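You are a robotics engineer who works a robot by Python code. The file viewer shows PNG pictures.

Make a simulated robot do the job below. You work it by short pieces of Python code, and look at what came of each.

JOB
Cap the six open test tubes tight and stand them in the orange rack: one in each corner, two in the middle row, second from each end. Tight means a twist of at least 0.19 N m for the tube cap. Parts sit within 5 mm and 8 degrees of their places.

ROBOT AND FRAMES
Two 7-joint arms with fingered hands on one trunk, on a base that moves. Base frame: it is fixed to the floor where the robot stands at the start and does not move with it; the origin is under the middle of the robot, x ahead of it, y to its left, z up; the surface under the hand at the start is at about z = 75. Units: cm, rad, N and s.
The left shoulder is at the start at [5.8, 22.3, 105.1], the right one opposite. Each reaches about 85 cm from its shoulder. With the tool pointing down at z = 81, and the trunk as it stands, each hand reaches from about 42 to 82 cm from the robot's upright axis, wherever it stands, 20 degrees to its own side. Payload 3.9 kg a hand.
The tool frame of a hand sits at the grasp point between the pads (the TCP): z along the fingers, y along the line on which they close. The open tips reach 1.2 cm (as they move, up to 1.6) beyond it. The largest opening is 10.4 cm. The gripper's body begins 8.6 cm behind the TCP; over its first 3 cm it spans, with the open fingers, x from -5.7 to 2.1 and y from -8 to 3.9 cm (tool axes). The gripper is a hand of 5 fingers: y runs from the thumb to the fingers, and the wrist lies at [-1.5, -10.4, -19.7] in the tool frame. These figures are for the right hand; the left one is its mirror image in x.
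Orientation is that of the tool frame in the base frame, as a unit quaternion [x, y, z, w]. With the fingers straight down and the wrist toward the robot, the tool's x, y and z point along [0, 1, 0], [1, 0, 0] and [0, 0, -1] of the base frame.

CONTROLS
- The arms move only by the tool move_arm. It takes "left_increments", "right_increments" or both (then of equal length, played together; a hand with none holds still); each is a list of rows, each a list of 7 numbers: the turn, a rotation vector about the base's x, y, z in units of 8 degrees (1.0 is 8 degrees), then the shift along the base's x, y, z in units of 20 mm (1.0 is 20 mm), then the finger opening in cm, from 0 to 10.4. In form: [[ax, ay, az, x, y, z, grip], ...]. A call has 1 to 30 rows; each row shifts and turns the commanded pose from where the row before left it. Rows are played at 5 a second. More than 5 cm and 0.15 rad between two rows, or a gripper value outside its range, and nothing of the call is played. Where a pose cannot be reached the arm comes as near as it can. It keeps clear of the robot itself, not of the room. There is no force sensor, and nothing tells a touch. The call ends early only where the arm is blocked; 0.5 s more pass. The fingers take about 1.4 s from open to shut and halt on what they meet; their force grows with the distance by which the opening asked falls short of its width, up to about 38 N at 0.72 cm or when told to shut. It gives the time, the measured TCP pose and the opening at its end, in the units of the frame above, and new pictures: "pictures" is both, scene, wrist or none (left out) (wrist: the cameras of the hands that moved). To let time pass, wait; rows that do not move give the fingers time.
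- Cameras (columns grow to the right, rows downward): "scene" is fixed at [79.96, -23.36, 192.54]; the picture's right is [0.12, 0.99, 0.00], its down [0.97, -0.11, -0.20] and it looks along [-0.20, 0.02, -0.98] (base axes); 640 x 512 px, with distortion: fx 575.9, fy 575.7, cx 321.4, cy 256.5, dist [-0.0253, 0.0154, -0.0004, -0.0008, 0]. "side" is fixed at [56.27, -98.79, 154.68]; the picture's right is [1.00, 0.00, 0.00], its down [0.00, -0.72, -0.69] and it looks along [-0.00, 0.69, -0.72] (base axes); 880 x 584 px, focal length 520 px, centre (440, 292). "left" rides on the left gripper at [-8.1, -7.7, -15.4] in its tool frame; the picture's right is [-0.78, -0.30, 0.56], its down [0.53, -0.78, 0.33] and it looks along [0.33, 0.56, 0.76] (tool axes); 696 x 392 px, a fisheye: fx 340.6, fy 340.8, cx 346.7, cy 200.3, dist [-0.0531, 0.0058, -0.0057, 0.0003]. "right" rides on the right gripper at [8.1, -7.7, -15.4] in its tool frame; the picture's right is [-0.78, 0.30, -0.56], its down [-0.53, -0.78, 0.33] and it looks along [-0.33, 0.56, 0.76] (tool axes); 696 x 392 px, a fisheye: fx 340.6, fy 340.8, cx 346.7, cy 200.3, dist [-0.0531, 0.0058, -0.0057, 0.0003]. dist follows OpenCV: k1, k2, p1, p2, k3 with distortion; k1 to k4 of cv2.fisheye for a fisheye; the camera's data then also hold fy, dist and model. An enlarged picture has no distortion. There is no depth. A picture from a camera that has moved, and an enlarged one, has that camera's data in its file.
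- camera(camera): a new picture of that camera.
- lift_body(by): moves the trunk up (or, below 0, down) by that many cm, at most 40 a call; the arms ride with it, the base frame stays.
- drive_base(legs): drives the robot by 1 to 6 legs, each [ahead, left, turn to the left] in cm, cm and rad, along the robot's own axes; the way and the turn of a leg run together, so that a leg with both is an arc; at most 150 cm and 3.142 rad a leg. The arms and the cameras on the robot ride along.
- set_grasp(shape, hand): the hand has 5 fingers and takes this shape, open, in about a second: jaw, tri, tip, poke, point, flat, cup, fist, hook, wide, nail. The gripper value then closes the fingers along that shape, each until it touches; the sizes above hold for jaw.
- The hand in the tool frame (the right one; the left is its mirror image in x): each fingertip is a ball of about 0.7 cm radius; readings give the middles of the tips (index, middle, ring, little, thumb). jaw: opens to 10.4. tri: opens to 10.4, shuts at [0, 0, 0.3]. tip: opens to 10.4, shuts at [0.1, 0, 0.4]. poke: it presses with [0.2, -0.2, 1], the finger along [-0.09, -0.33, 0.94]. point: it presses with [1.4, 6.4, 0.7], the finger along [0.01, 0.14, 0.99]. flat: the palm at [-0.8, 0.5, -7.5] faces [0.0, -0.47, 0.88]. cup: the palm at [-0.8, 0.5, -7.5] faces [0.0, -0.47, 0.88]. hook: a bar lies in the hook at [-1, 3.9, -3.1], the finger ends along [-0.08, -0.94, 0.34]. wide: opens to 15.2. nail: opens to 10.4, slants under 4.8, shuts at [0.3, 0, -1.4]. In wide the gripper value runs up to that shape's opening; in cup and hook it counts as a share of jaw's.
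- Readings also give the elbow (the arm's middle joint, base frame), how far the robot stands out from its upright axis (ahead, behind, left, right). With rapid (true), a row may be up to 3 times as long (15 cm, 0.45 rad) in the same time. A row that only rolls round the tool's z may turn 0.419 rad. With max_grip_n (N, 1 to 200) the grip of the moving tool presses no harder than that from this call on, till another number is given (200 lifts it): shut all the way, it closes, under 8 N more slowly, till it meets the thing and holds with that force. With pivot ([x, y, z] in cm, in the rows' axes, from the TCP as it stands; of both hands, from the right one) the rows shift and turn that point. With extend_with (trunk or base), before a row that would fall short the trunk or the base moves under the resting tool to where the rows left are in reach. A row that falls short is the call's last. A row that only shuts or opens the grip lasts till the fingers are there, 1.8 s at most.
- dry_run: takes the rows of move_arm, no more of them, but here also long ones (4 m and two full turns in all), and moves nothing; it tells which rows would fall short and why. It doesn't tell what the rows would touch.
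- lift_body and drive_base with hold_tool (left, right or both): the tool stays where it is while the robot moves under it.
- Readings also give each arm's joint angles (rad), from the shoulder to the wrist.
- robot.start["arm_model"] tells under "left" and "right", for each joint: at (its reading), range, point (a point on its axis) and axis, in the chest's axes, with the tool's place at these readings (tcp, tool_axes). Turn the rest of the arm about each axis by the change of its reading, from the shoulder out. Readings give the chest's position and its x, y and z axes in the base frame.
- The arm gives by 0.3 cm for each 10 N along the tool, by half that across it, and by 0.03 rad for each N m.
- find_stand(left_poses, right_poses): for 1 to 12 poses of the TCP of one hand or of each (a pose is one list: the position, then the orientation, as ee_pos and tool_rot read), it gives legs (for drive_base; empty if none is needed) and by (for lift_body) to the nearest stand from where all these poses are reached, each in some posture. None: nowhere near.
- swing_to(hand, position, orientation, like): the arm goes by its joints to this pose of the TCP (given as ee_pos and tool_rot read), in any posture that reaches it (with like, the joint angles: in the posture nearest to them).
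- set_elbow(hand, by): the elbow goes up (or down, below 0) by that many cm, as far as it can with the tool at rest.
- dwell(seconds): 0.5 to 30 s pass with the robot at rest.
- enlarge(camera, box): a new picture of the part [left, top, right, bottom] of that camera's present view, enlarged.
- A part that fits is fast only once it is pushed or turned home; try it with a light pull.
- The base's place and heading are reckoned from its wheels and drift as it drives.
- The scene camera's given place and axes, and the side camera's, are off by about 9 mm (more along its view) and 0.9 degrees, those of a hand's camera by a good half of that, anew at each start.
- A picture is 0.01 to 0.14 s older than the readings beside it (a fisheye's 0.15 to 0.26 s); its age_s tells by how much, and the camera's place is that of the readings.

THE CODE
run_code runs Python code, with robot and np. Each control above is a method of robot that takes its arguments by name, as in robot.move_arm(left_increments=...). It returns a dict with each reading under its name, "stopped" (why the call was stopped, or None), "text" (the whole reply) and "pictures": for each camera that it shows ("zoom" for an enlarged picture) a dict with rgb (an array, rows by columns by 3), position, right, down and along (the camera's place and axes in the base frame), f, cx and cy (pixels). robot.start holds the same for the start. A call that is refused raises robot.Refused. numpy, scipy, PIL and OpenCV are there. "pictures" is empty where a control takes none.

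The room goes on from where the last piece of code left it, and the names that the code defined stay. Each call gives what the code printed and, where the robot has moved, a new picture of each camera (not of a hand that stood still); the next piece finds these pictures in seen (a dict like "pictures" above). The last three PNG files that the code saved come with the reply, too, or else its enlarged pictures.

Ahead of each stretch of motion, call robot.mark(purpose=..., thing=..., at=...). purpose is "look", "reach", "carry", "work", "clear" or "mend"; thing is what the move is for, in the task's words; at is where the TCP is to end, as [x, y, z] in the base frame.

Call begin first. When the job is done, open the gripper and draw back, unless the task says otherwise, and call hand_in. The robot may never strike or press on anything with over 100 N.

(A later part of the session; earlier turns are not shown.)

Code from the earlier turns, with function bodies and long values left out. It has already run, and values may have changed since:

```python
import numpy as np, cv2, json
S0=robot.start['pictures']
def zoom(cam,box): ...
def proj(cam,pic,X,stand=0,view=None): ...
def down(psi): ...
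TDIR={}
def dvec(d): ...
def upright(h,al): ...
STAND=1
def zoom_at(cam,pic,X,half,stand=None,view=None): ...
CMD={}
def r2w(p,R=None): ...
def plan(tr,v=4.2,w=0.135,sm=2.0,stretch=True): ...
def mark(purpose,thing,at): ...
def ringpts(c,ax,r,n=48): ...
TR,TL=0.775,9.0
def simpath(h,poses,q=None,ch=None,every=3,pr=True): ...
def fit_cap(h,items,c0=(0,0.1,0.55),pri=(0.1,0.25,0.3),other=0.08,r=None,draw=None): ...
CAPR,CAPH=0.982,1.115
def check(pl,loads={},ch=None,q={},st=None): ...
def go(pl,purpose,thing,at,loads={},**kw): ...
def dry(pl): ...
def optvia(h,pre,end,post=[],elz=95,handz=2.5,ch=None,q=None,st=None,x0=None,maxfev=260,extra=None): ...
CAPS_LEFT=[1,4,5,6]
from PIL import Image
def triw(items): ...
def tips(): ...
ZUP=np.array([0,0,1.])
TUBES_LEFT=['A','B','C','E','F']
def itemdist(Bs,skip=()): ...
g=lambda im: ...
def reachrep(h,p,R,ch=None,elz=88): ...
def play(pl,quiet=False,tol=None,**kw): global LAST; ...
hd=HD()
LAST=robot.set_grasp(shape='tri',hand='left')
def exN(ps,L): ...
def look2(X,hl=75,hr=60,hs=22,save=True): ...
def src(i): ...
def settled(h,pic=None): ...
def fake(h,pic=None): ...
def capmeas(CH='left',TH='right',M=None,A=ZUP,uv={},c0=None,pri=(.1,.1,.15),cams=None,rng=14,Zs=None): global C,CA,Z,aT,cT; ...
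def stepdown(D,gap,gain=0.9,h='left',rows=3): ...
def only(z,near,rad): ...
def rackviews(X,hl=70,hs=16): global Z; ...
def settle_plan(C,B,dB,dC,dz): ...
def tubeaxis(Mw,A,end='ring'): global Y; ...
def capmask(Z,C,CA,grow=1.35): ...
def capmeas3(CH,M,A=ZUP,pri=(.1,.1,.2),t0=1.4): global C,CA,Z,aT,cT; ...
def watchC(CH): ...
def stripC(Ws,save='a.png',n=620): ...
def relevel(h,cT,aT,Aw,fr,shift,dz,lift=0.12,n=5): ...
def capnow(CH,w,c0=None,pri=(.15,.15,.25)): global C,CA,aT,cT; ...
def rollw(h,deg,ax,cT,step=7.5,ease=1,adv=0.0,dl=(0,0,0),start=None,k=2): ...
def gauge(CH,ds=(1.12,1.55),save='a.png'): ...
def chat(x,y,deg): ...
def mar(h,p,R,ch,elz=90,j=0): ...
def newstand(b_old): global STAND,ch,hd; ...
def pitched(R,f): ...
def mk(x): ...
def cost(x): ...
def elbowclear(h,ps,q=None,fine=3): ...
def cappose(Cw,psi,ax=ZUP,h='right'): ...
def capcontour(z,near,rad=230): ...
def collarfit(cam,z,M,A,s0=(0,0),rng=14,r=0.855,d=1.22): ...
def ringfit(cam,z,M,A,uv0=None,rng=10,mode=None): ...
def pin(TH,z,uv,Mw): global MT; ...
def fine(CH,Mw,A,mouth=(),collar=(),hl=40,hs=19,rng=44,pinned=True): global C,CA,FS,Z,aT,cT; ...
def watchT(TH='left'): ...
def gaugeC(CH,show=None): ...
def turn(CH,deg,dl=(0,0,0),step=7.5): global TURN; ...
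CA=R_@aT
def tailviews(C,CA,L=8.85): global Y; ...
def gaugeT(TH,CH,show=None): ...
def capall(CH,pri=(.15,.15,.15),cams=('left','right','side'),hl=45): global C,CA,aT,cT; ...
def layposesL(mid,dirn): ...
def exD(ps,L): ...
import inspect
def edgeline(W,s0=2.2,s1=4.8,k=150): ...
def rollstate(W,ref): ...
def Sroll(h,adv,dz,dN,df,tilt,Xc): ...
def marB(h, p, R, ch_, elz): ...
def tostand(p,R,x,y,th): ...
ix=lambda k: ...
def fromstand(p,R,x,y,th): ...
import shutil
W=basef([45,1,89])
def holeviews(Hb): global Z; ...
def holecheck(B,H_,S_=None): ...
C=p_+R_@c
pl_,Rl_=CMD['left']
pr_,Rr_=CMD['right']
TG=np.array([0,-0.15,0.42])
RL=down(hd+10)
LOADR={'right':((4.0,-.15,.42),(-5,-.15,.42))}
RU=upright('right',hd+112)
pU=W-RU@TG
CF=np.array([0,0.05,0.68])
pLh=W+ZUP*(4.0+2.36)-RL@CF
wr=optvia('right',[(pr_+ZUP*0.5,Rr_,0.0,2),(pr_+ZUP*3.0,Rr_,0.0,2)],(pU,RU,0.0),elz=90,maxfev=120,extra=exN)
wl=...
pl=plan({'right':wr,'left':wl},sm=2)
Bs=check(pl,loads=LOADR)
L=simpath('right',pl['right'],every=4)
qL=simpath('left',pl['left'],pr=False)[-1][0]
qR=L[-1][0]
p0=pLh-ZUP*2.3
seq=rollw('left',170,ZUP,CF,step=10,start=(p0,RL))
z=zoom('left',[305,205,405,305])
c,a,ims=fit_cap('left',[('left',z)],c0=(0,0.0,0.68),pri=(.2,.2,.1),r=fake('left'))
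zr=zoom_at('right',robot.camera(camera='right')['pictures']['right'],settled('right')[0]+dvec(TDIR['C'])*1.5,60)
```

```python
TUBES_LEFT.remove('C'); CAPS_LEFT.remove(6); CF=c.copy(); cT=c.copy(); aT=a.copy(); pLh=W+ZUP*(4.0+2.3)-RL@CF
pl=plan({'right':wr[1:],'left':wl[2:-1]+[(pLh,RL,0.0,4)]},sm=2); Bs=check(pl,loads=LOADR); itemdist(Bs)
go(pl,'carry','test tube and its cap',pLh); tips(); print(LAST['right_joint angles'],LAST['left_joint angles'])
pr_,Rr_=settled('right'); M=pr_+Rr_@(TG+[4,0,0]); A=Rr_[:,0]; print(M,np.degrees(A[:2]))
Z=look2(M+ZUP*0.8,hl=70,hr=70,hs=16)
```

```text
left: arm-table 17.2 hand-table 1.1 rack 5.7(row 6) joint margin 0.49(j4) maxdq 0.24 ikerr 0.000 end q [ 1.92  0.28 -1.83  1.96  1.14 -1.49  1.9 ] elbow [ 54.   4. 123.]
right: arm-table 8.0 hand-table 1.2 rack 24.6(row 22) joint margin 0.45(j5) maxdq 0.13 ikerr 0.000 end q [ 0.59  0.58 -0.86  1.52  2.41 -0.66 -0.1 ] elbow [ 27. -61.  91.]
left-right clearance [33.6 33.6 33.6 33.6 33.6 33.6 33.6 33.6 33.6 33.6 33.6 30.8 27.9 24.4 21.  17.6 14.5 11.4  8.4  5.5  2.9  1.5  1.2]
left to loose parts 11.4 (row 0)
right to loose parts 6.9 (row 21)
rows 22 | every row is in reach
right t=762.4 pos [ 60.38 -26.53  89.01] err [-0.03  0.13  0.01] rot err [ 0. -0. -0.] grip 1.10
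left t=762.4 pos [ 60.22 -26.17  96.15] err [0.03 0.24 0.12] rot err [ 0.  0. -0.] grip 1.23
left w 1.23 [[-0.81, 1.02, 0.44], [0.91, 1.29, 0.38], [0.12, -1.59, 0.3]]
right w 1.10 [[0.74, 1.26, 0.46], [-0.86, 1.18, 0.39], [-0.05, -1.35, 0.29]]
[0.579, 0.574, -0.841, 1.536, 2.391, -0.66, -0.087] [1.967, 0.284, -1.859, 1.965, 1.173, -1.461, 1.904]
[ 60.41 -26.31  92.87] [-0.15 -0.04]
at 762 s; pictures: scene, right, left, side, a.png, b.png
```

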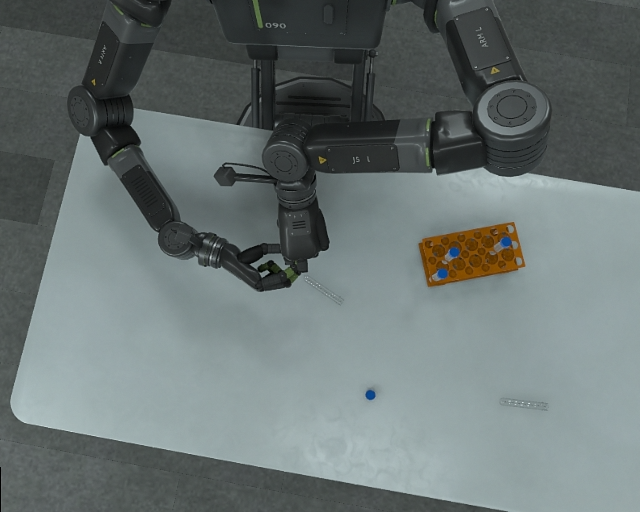

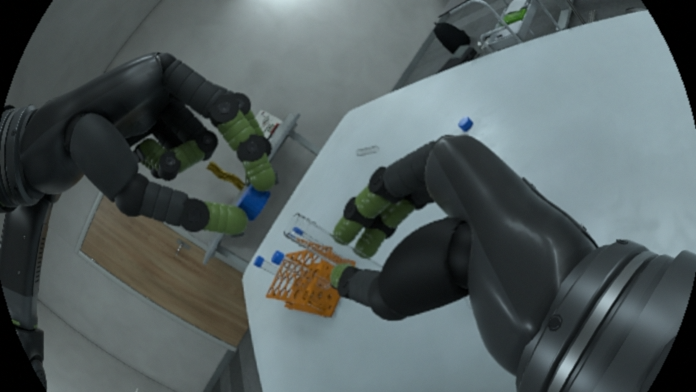

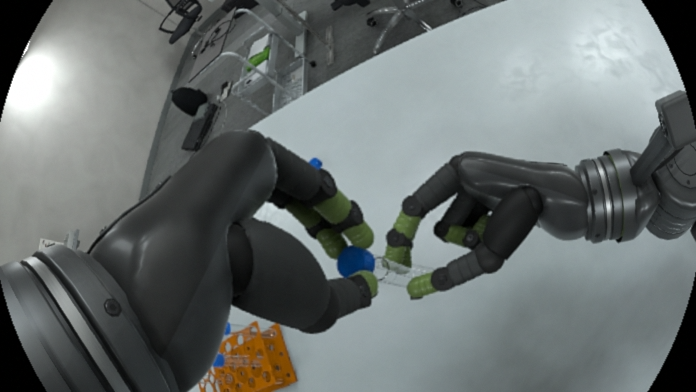

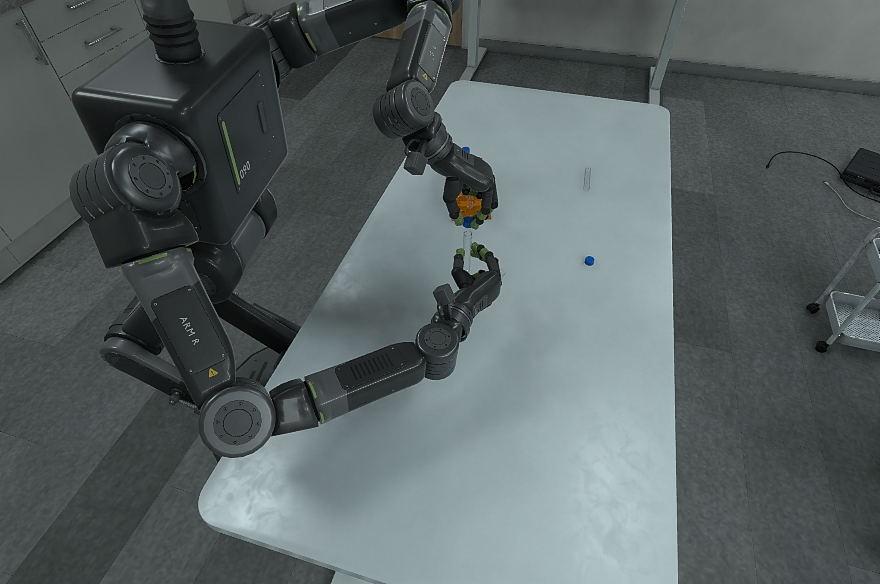

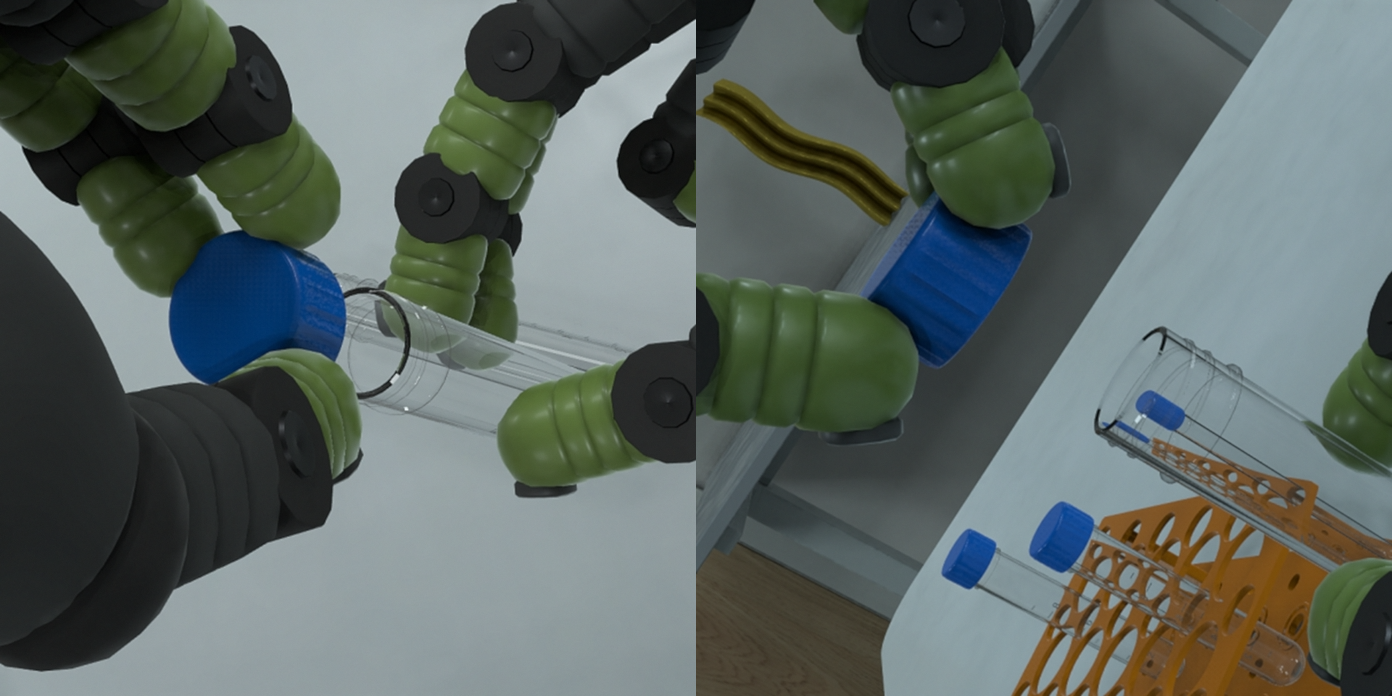

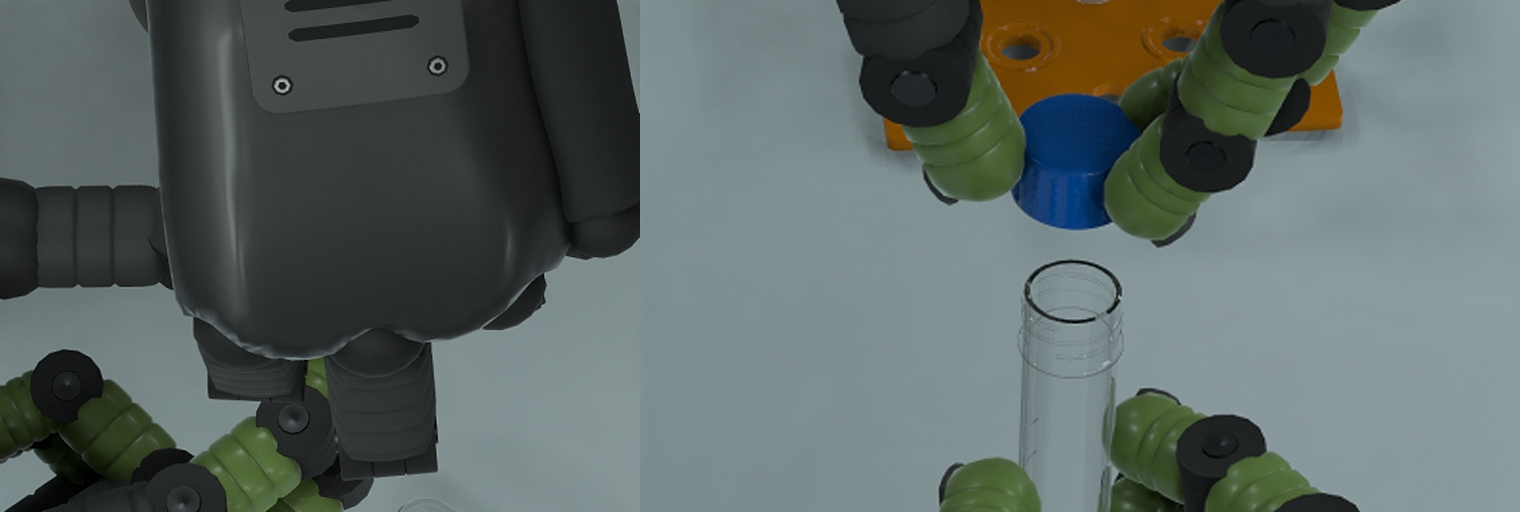

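```python
p_,R_=settled('left'); Zm=capmask(Z,p_+R_@cT,R_@aT,1.6)
uv={'left':(361,343),'right':(1131-696,380),'side':(1073-640,291+36)}
D,man=capmeas('left','right',M,A,uv,Zs=Zm); print(man); shutil.copy('a.png','b.png')
Mw=C-CA*CAPH/2-D; print('mouth',Mw,'tri',triw([(k,Z[k],uv[k]) for k in uv]))
Y={k:zoom_at(k,robot.camera(camera=k)['pictures'][k],Mw-ZUP*4.2,75) for k in('left','right')}; Y['side']=zoom_at('side',S0['side'],Mw-ZUP*4.4,28); Y['scene']=zoom_at('scene',S0['scene'],Mw-ZUP*5,24); ims=[]
for k in('left','right','side'):
    im=g(Y[k]['rgb'].copy()); s=man[(k,'ring')]*Y[k]['f']/Z[k]['f']
    for q in proj(k,Y[k],np.vstack([ringpts(M-A*t,A,TR,24) for t in(0,2.5,5.5,TL)]),STAND)+s: cv2.circle(im,tuple(np.round(q).astype(int)),1,(255,0,0),-1)
    ims.append(im[56:640] if k!='side' else im[:,148:732])
Image.fromarray(np.hstack(ims)).save('a.png')
```

```text
cap centre [0.18 0.01 0.76] +- [0.02 0.02 0.04] tilt deg (x,y) [-1.3  1.1] +- [0.4 0.6] shifts [ 0.    0.    0.05 -0.05 -0.06 -0.14] cost 8.3
left cap shift [ 0.  -0.1] ring shift [-2.8  8.9]
right cap shift [ 3.7 -3.9] ring shift [2.7 2.7]
side cap shift [-4.3 -9. ] ring shift [ -8.8 -10.7]
correction [ 0.06 -0.11  0.05] resid px [ 0.1  0.9  0.4 -1.1 -0.5  0.2] | rim - mouth [-0.05  0.12  1.98] gap 1.98 lateral [-0.05  0.12 -0.  ]
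{('left', 'ring'): array([-2.76,  8.94]), ('right', 'ring'): array([2.74, 2.67]), ('side', 'ring'): array([ -8.84, -10.69])}
tri [ 60.36 -26.16  92.83] resid [0.04, 0.1, 0.11]
mouth [ 60.35 -26.2   92.82] tri [ 60.36 -26.16  92.83]
at 762 s; pictures: b.png, a.png
```

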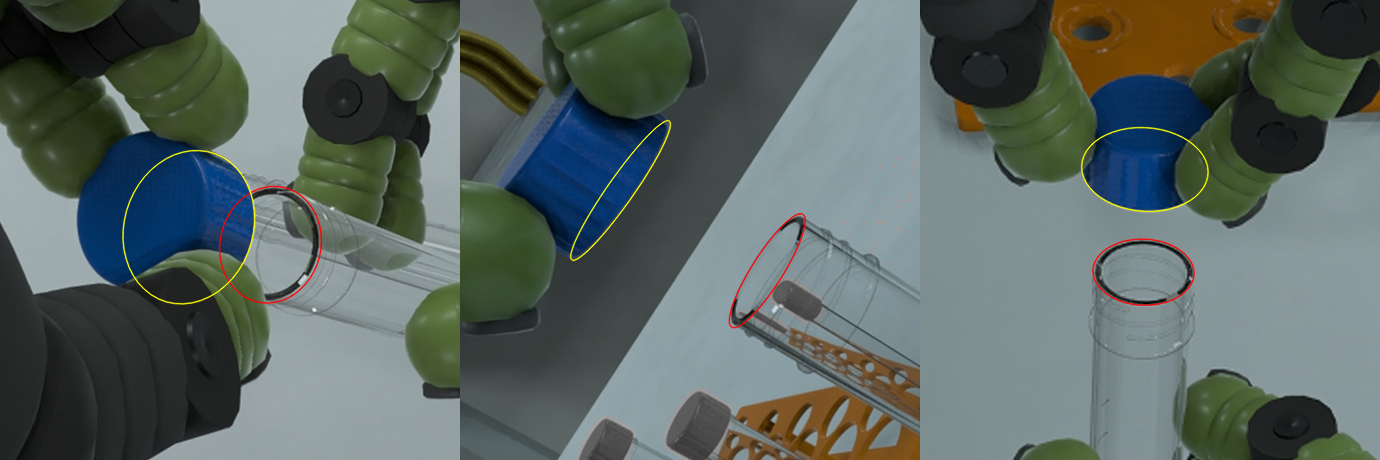

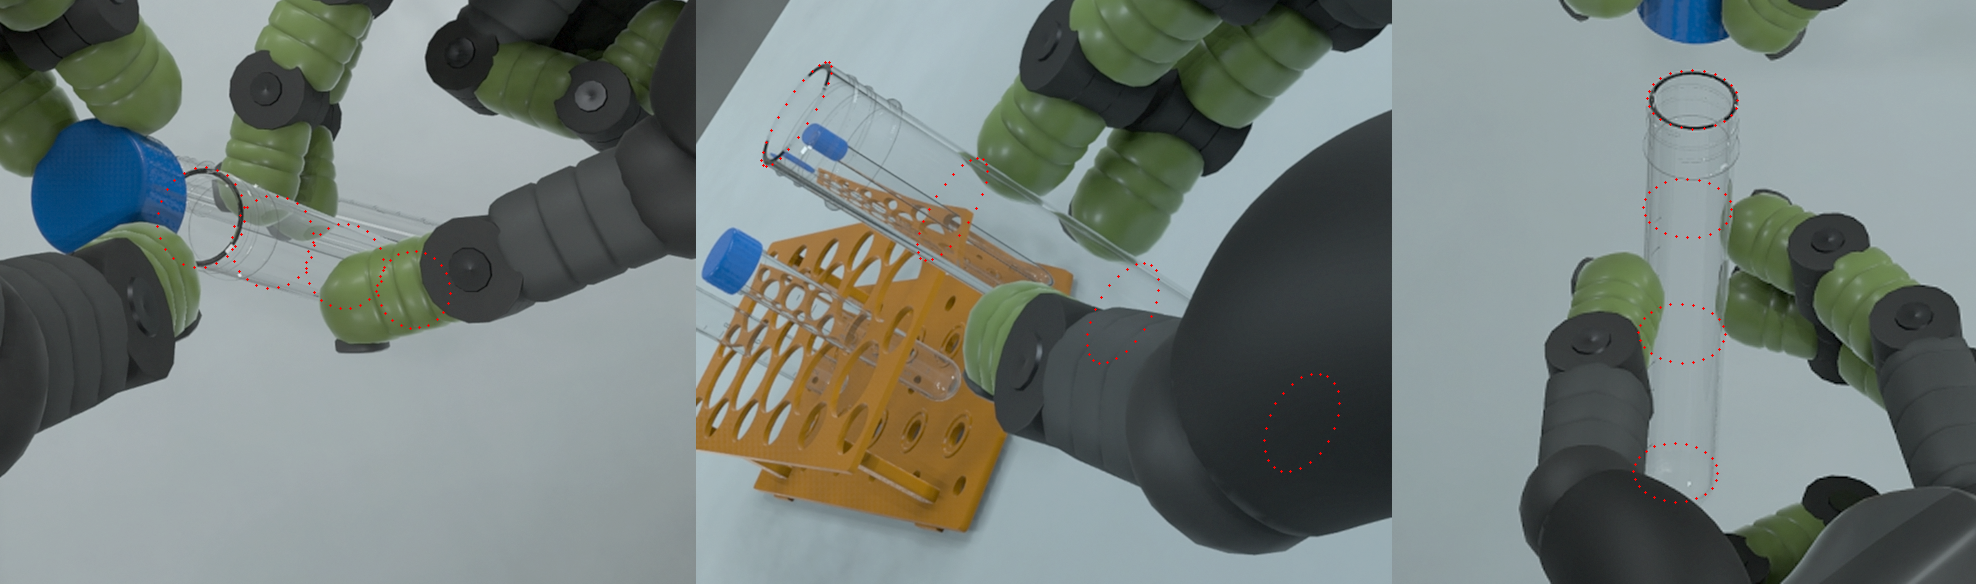

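```python
print(np.degrees(CA[:2]),np.degrees(A[:2]))
A=np.array([np.radians(-0.3),0,1]); A/=np.linalg.norm(A)
pin('right',Z['right'],proj('right',Z['right'],M,STAND)[0]+man[('right','ring')],Mw)
pl={'left':relevel('left',cT,aT,A,0.9,-D*[1,1,0],-(D[2]-0.45),lift=0,n=6)}
go(pl,'work','tube cap',pl['left'][-1][0]); tips()
D=fine('left',Mw,A,mouth=('side',),collar=(),rng=24)
```

```text
[ 1.42 -1.6 ] [-0.15 -0.04]
mouth in tool [ 3.93 -0.12  0.5 ] was [ 3.95 -0.18  0.54]
rows 5 | every row is in reach
left t=763.6 pos [ 60.23 -26.42  94.78] err [0.02 0.07 0.27] rot err [ 0. -0. -0.] grip 1.21
left w 1.21 [[-0.81, 1.02, 0.44], [0.91, 1.29, 0.38], [0.03, -1.62, 0.38]]
right w 1.09 [[0.74, 1.26, 0.46], [-0.86, 1.18, 0.39], [-0.05, -1.35, 0.29]]
cap centre [0.17 0.   0.73] +- [0.01 0.01 0.02] tilt deg (x,y) [-0.7  1.8] +- [0.1 0.2] shifts [ 0.    0.   -0.13 -0.12 -0.12 -0.06] cost 20.2
left cap [ 0.  -0.1] collar [-11.5   1. ] (222)
right cap [-16.  -14.4] mouth [ 9.6 -6.9] collar [ 9.6 -1.4] (268)
side cap [-10.8  -5.3] mouth [ -6.5 -10. ] collar [ -8.  -11.5] (337)
resid px [ 2.1 -1.8 -4.2 -2. ] | gap 0.91 lateral [-0.03 -0.39 -0.  ] cap axis [0.3 0.3]
at 764 s; pictures: scene, left, side, a.png
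```

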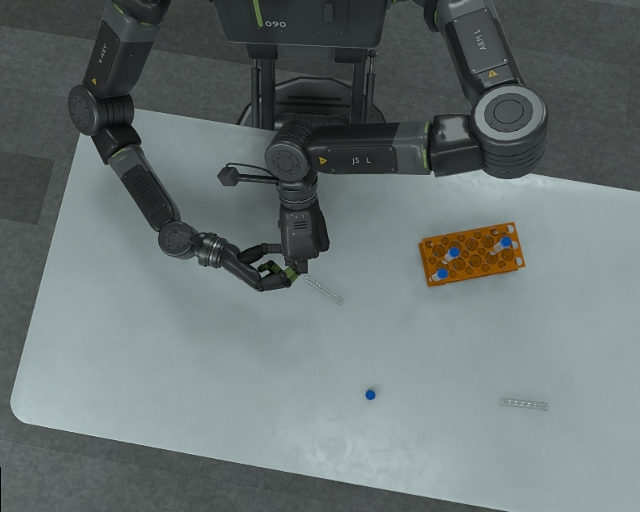

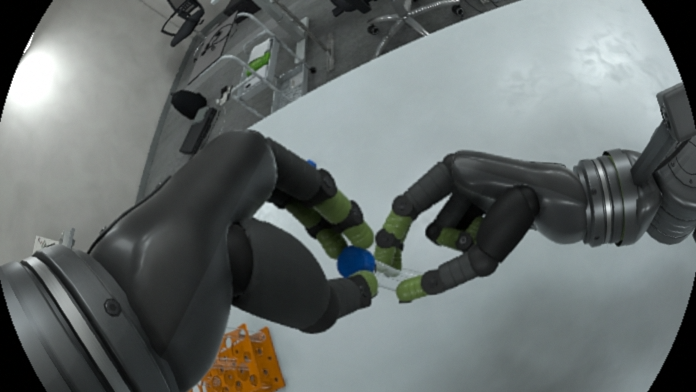

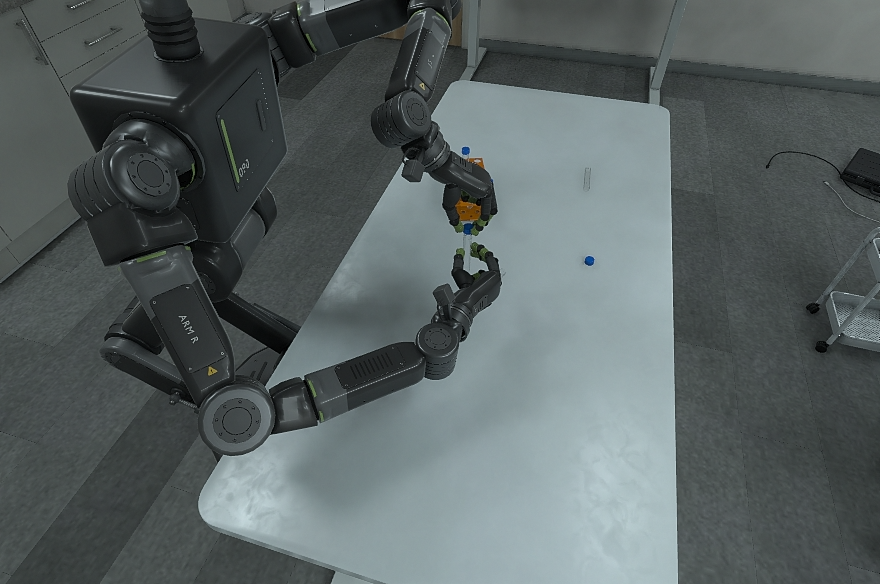

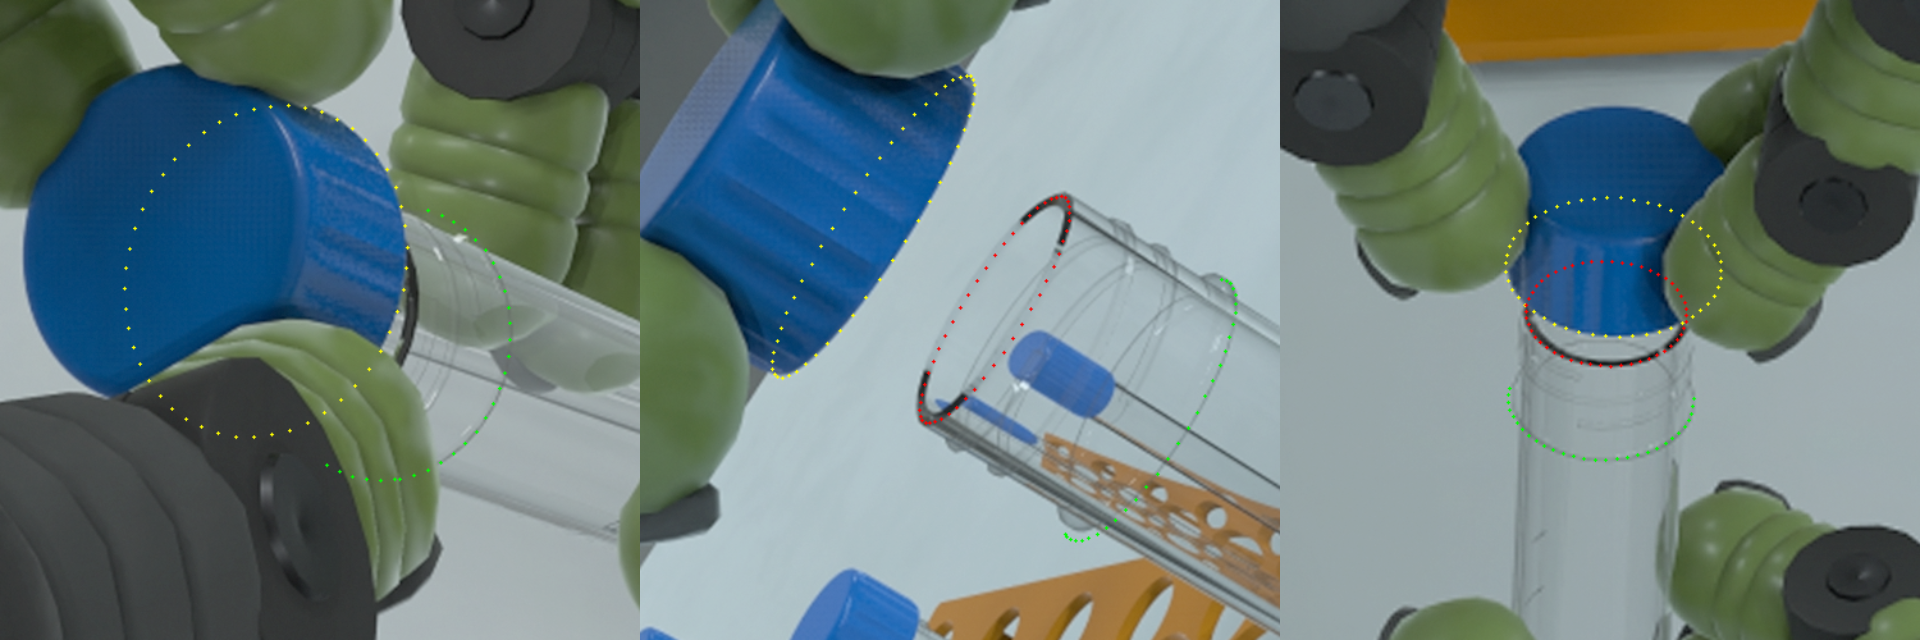

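```python
D1=D.copy(); D=fine('left',Mw,A,mouth=('side',),collar=('left',),rng=24); D2=fine('left',Mw,A,mouth=('side',),collar=('left','side'),rng=24)
for h in('left','right'):
    p,R=settled(h); pc,Rc=r2w(*CMD[h]); print(h,p-pc)
```

```text
cap centre [ 0.17 -0.    0.73] +- [0.01 0.01 0.02] tilt deg (x,y) [-0.7  1.9] +- [0.1 0.2] shifts [ 0.    0.   -0.12 -0.12 -0.12 -0.06] cost 20.4
left cap [-0.  -0.1] collar [-11.5   0.9] (224)
right cap [-15.  -14.2] mouth [ 9.6 -6.9] collar [ 9.6 -1.4] (265)
side cap [-10.5  -5. ] mouth [ -6.5 -10. ] collar [ -7.5 -11.5] (335)
resid px [ 0.4 -4.3  2.7  2.7 -4.  -6.6] | gap 0.86 lateral [-0.02 -0.25 -0.  ] cap axis [0.4 0.4]
cap centre [ 0.17 -0.    0.73] +- [0.01 0.01 0.02] tilt deg (x,y) [-0.7  1.8] +- [0.1 0.2] shifts [ 0.    0.   -0.12 -0.12 -0.12 -0.06] cost 21.0
left cap [ 0.  -0.1] collar [-11.5   0.9] (225)
right cap [-15.2 -14. ] mouth [ 9.6 -6.9] collar [ 9.6 -1.4] (270)
side cap [-10.5  -5.1] mouth [ -6.5 -10. ] collar [ -7.5 -11.5] (337)
resid px [ 0.7 -4.5  3.3  2.5 -4.9 -7.9] | gap 0.86 lateral [-0.02 -0.25 -0.  ] cap axis [0.3 0.3]
left [-0.02  0.2   0.26]
right [ 0.02  0.08 -0.14]
at 764 s; pictures: a.png
```

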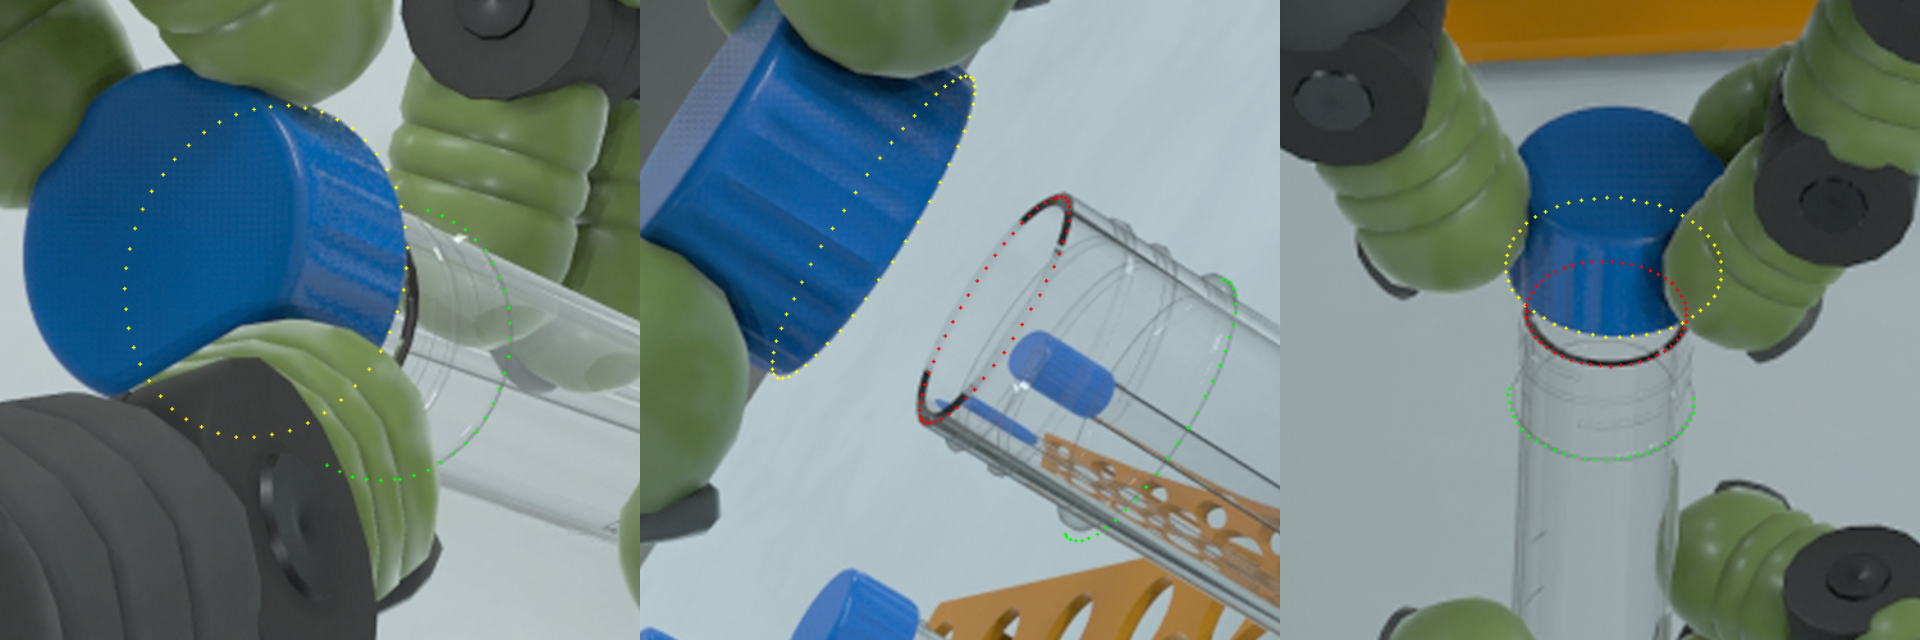

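```python
D=D1; Mw=C-CA*CAPH/2-D; print(Mw)
pl=stepdown(D,0.3,gain=0.95,h='left'); mark('work','tube cap',pl['left'][-1][0]); r=play(pl); tips()
D=fine('left',Mw,A,mouth=('side',),collar=(),rng=20)
```

```text
[ 60.47 -25.85  92.57]
left t=764.4 pos [ 60.27 -26.05  94.21] err [0.03 0.07 0.31] rot err [ 0.01 -0.   -0.  ] grip 1.25
left w 1.25 [[-0.81, 1.02, 0.44], [0.91, 1.29, 0.38], [0.03, -1.62, 0.38]]
right w 1.10 [[0.74, 1.26, 0.46], [-0.86, 1.18, 0.39], [-0.05, -1.35, 0.29]]
cap centre [0.15 0.01 0.72] +- [0.01 0.01 0.02] tilt deg (x,y) [0.1 2.4] +- [0.1 0.2] shifts [ 0.   -0.   -0.1  -0.02 -0.16 -0.14] cost 23.2
left cap [ 0.  -0.1] collar [  4.  -18.6] (74)
right cap [-12.1  -2.1] mouth [-13.1 -14.6] collar [-11.6 -16.1] (274)
side cap [-14.  -12.2] mouth [-20.   16.5] collar [-22.  15.] (32)
resid px [-0.6  0.3  0.9  0.7] | gap 0.12 lateral [0.14 0.6  0.  ] cap axis [0.7 1.3]
at 764 s; pictures: scene, left, side, a.png
```

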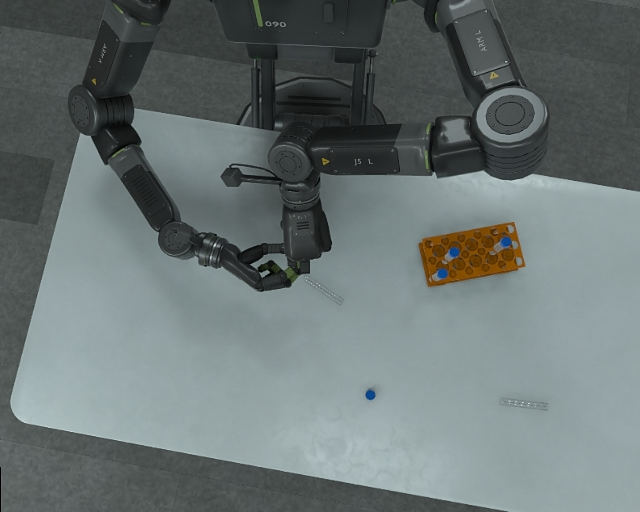

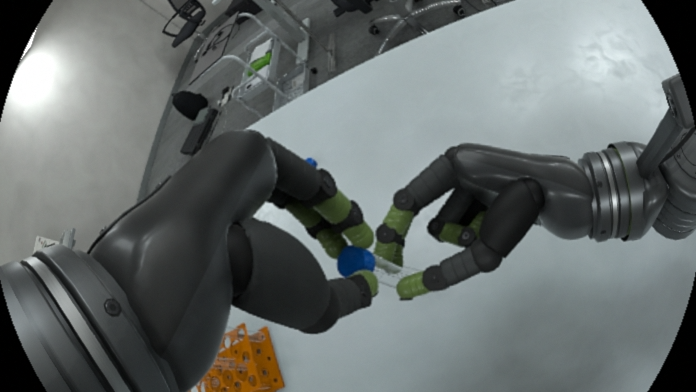

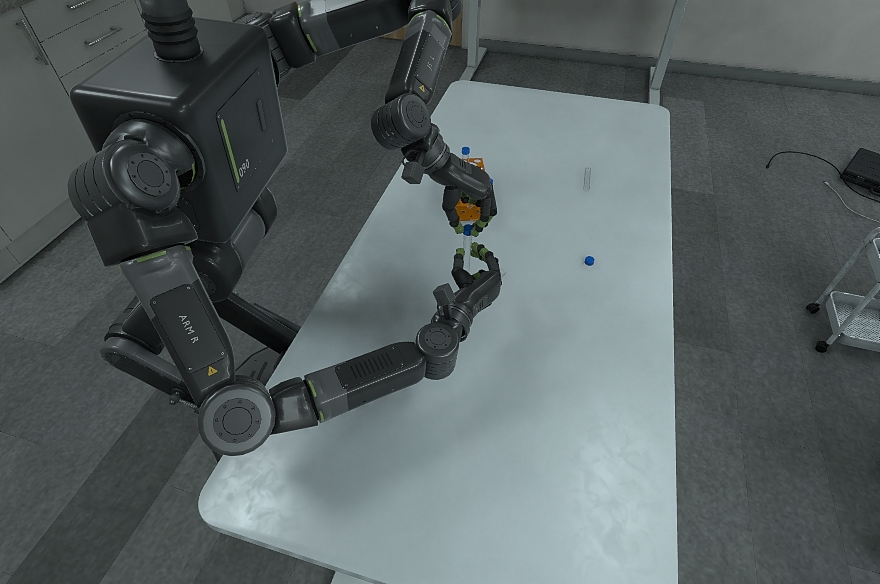

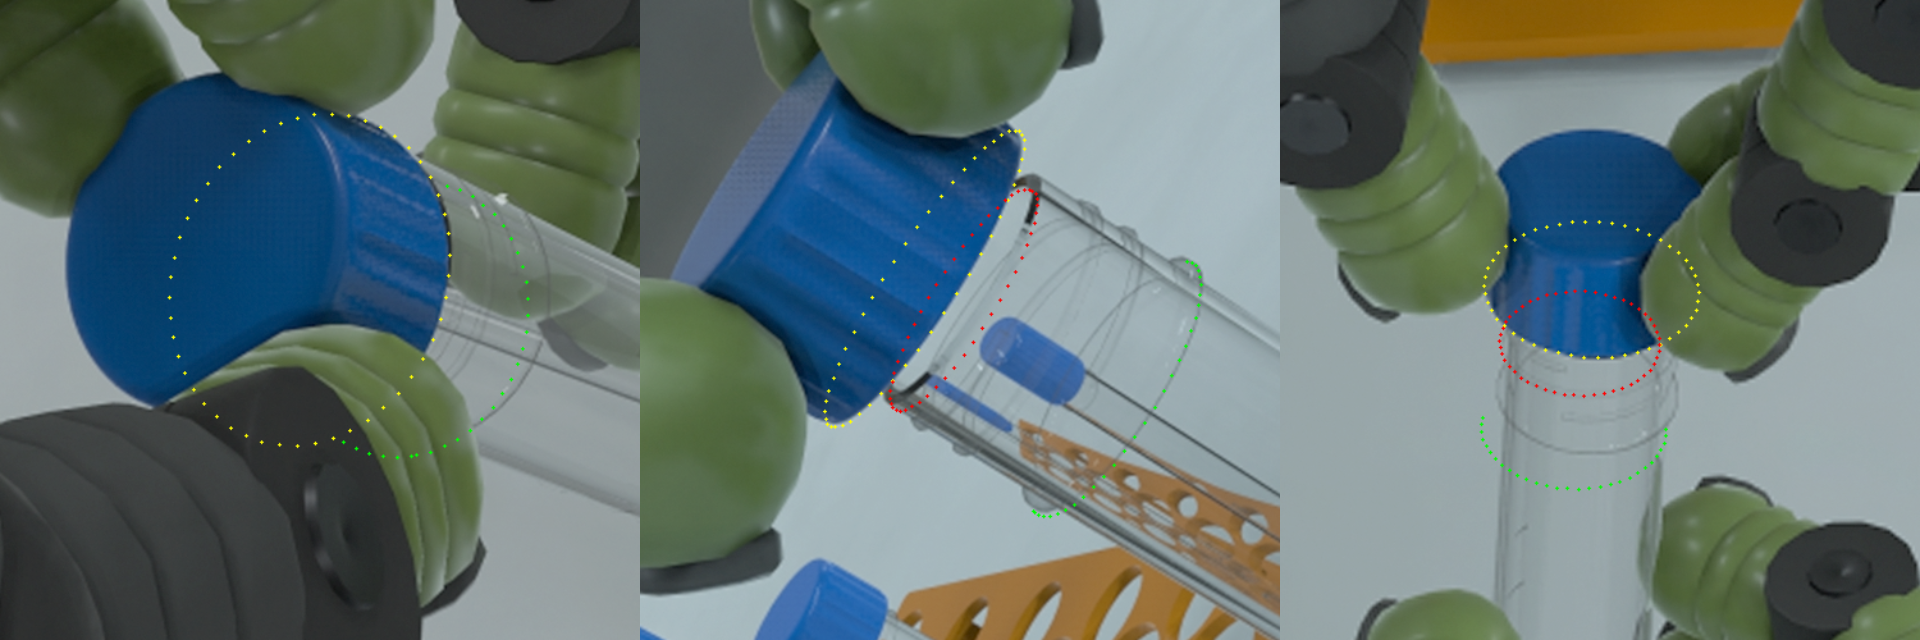

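```python
Mw=np.array([60.35,-26.15,92.82])
D=fine('left',Mw,A,mouth=('right',),collar=('left','side'),rng=30,pinned=False)
```

```text
cap centre [0.15 0.01 0.72] +- [0.01 0.01 0.02] tilt deg (x,y) [0.1 2.3] +- [0.1 0.2] shifts [ 0.   -0.   -0.1  -0.02 -0.17 -0.14] cost 24.5
left cap [-0.  -0.1] collar [ -1.5 -21.6] (210)
right cap [-11.9  -2.2] mouth [  6.5 -18. ] collar [ 11.5 -18.5] (251)
side cap [-14.3 -12.2] collar [ -0.7 -14.1] (342)
resid px [ 1.3 -1.8  1.7  1.7 -0.9 -5.3] | gap 0.16 lateral [-0.04  0.12 -0.  ] cap axis [0.7 1.3]
at 764 s; pictures: a.png
```

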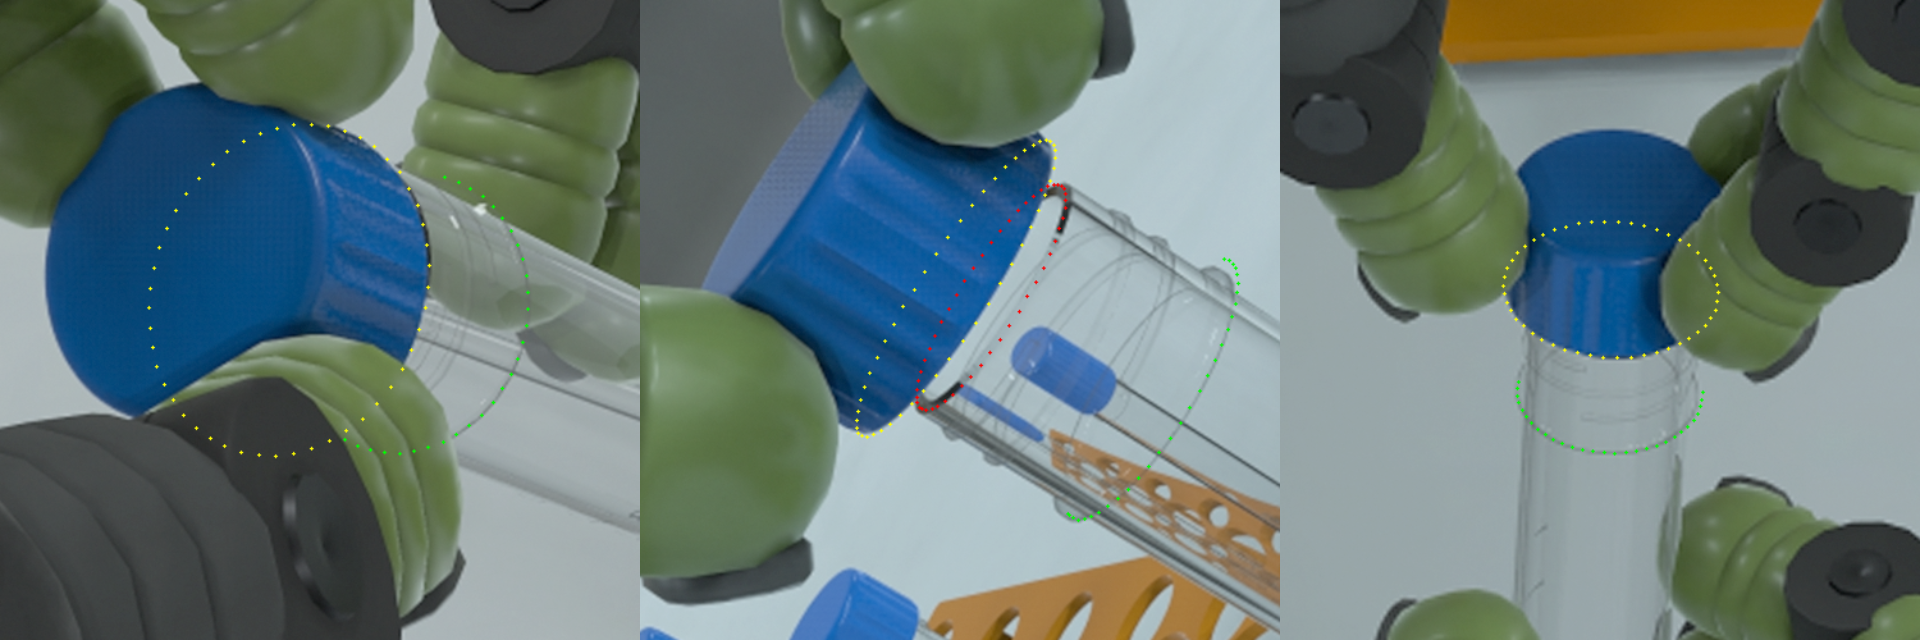

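```python
pin('right',Z['right'],proj('right',Z['right'],Mw,STAND)[0]+FS['right'][0],Mw)
pl=stepdown(D,0.03,gain=1.0,h='left'); mark('work','tube cap',pl['left'][-1][0]); r=play(pl); tips()
D=fine('left',Mw,A,collar=('left','side'),rng=30)
```

```text
mouth in tool [ 3.98 -0.05  0.53] was [ 3.95 -0.17  0.59]
left t=765.2 pos [ 60.28 -26.22  94.03] err [0.01 0.03 0.26] rot err [ 0.01 -0.   -0.  ] grip 1.26
left w 1.26 [[-0.81, 1.02, 0.44], [0.91, 1.29, 0.38], [0.03, -1.62, 0.38]]
right w 1.07 [[0.74, 1.26, 0.46], [-0.86, 1.18, 0.39], [-0.05, -1.35, 0.29]]
cap centre [0.17 0.03 0.72] +- [0.01 0.01 0.02] tilt deg (x,y) [0.3 1.1] +- [0.1 0.3] shifts [ 0.   -0.    0.02  0.05 -0.15 -0.13] cost 521.3
left cap [-0.  -0.1] collar [ 16.5 -24.6] (194)
right cap [2.1 4.6] mouth [  9.1 -15.7] collar [ 13.1 -17.7] (80)
side cap [-12.7 -11.3] collar [-5.4  1.9] (308)
resid px [-1.   2.  -0.9 -2.4 -0.5  4.3] | gap -0.08 lateral [0.04 0.2  0.  ] cap axis [-0.5  1.4]
at 765 s; pictures: scene, side, a.png
```

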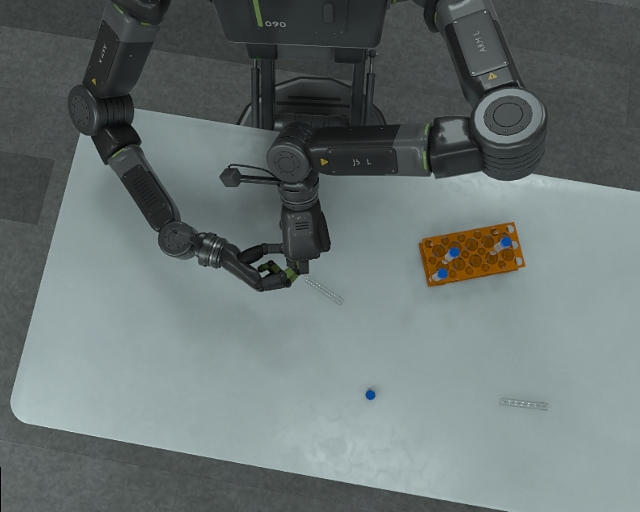

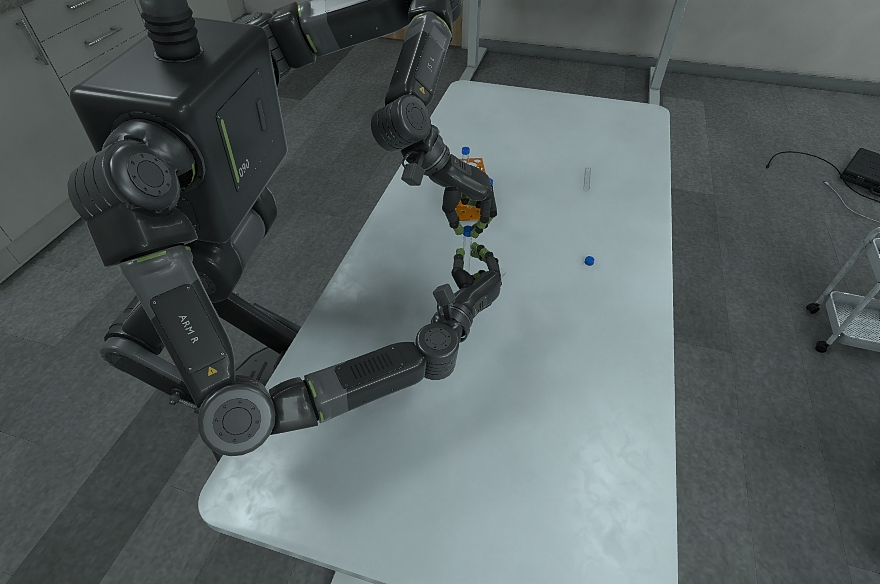

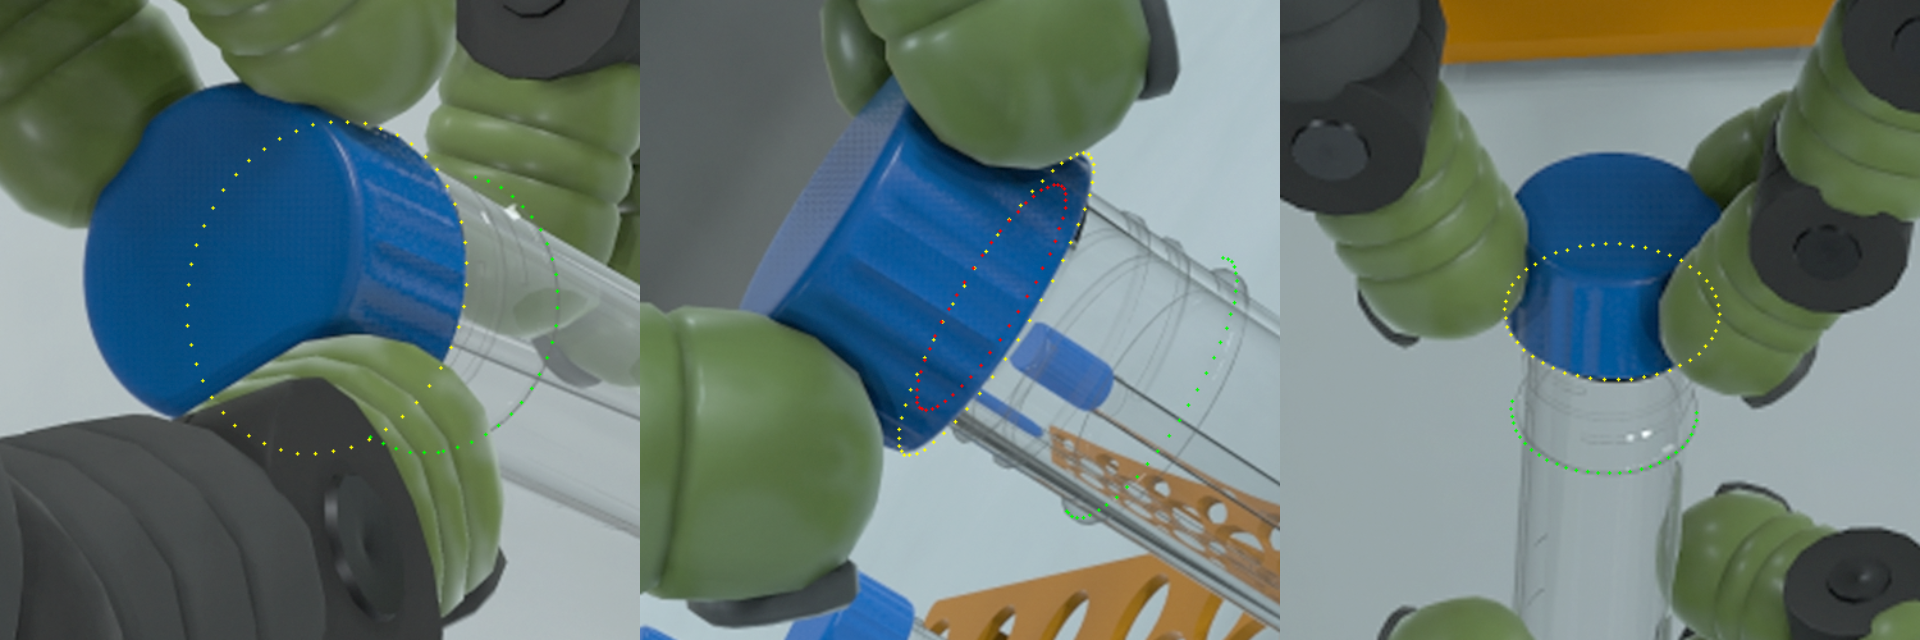

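```python
p,R=CMD['left']; q=p+ZUP*0.55; mark('mend','tube cap',q); play({'left':[(p,R,0.0),(p+ZUP*0.3,R,0.0),(q,R,0.0)]}); tips()
Mw=np.array([60.33,-26.33,92.78])
D=fine('left',Mw,A,mouth=('right','side'),collar=('left',),rng=30,pinned=False)
Image.fromarray(np.hstack([cv2.resize(g(Z[k]['rgb'][98:598,98:598] if k!='side' else Z[k]['rgb'][42:542,190:690]),(640,640),interpolation=cv2.INTER_CUBIC) for k in('left','right','side')])).save('b.png')
```

```text
left t=766.1 pos [ 60.34 -26.34  94.47] err [ 0.07 -0.09  0.15] rot err [ 0.  0. -0.] grip 1.26
left w 1.26 [[-0.81, 1.02, 0.44], [0.91, 1.29, 0.38], [0.03, -1.62, 0.38]]
right w 1.07 [[0.74, 1.26, 0.46], [-0.86, 1.18, 0.39], [-0.05, -1.35, 0.29]]
cap centre [0.17 0.02 0.75] +- [0.01 0.01 0.02] tilt deg (x,y) [-0.6  1.8] +- [0.1 0.2] shifts [ 0.   -0.    0.2   0.23 -0.19  0.02] cost 22.4
left cap [ 0. -0.] collar [-28.5  27.5] (58)
right cap [24.6 28.5] mouth [-16.5 -19. ] collar [-13. -20.] (260)
side cap [-16.7   1.9] mouth [-2.5 -1. ] collar [5.  6.5] (41)
resid px [  4.2  30.8  -5.6 -26.7  11.5  22.1] | gap 0.30 lateral [0.23 0.08 0.  ] cap axis [0.4 0.6]
at 766 s; pictures: scene, left, side, a.png, b.png
```

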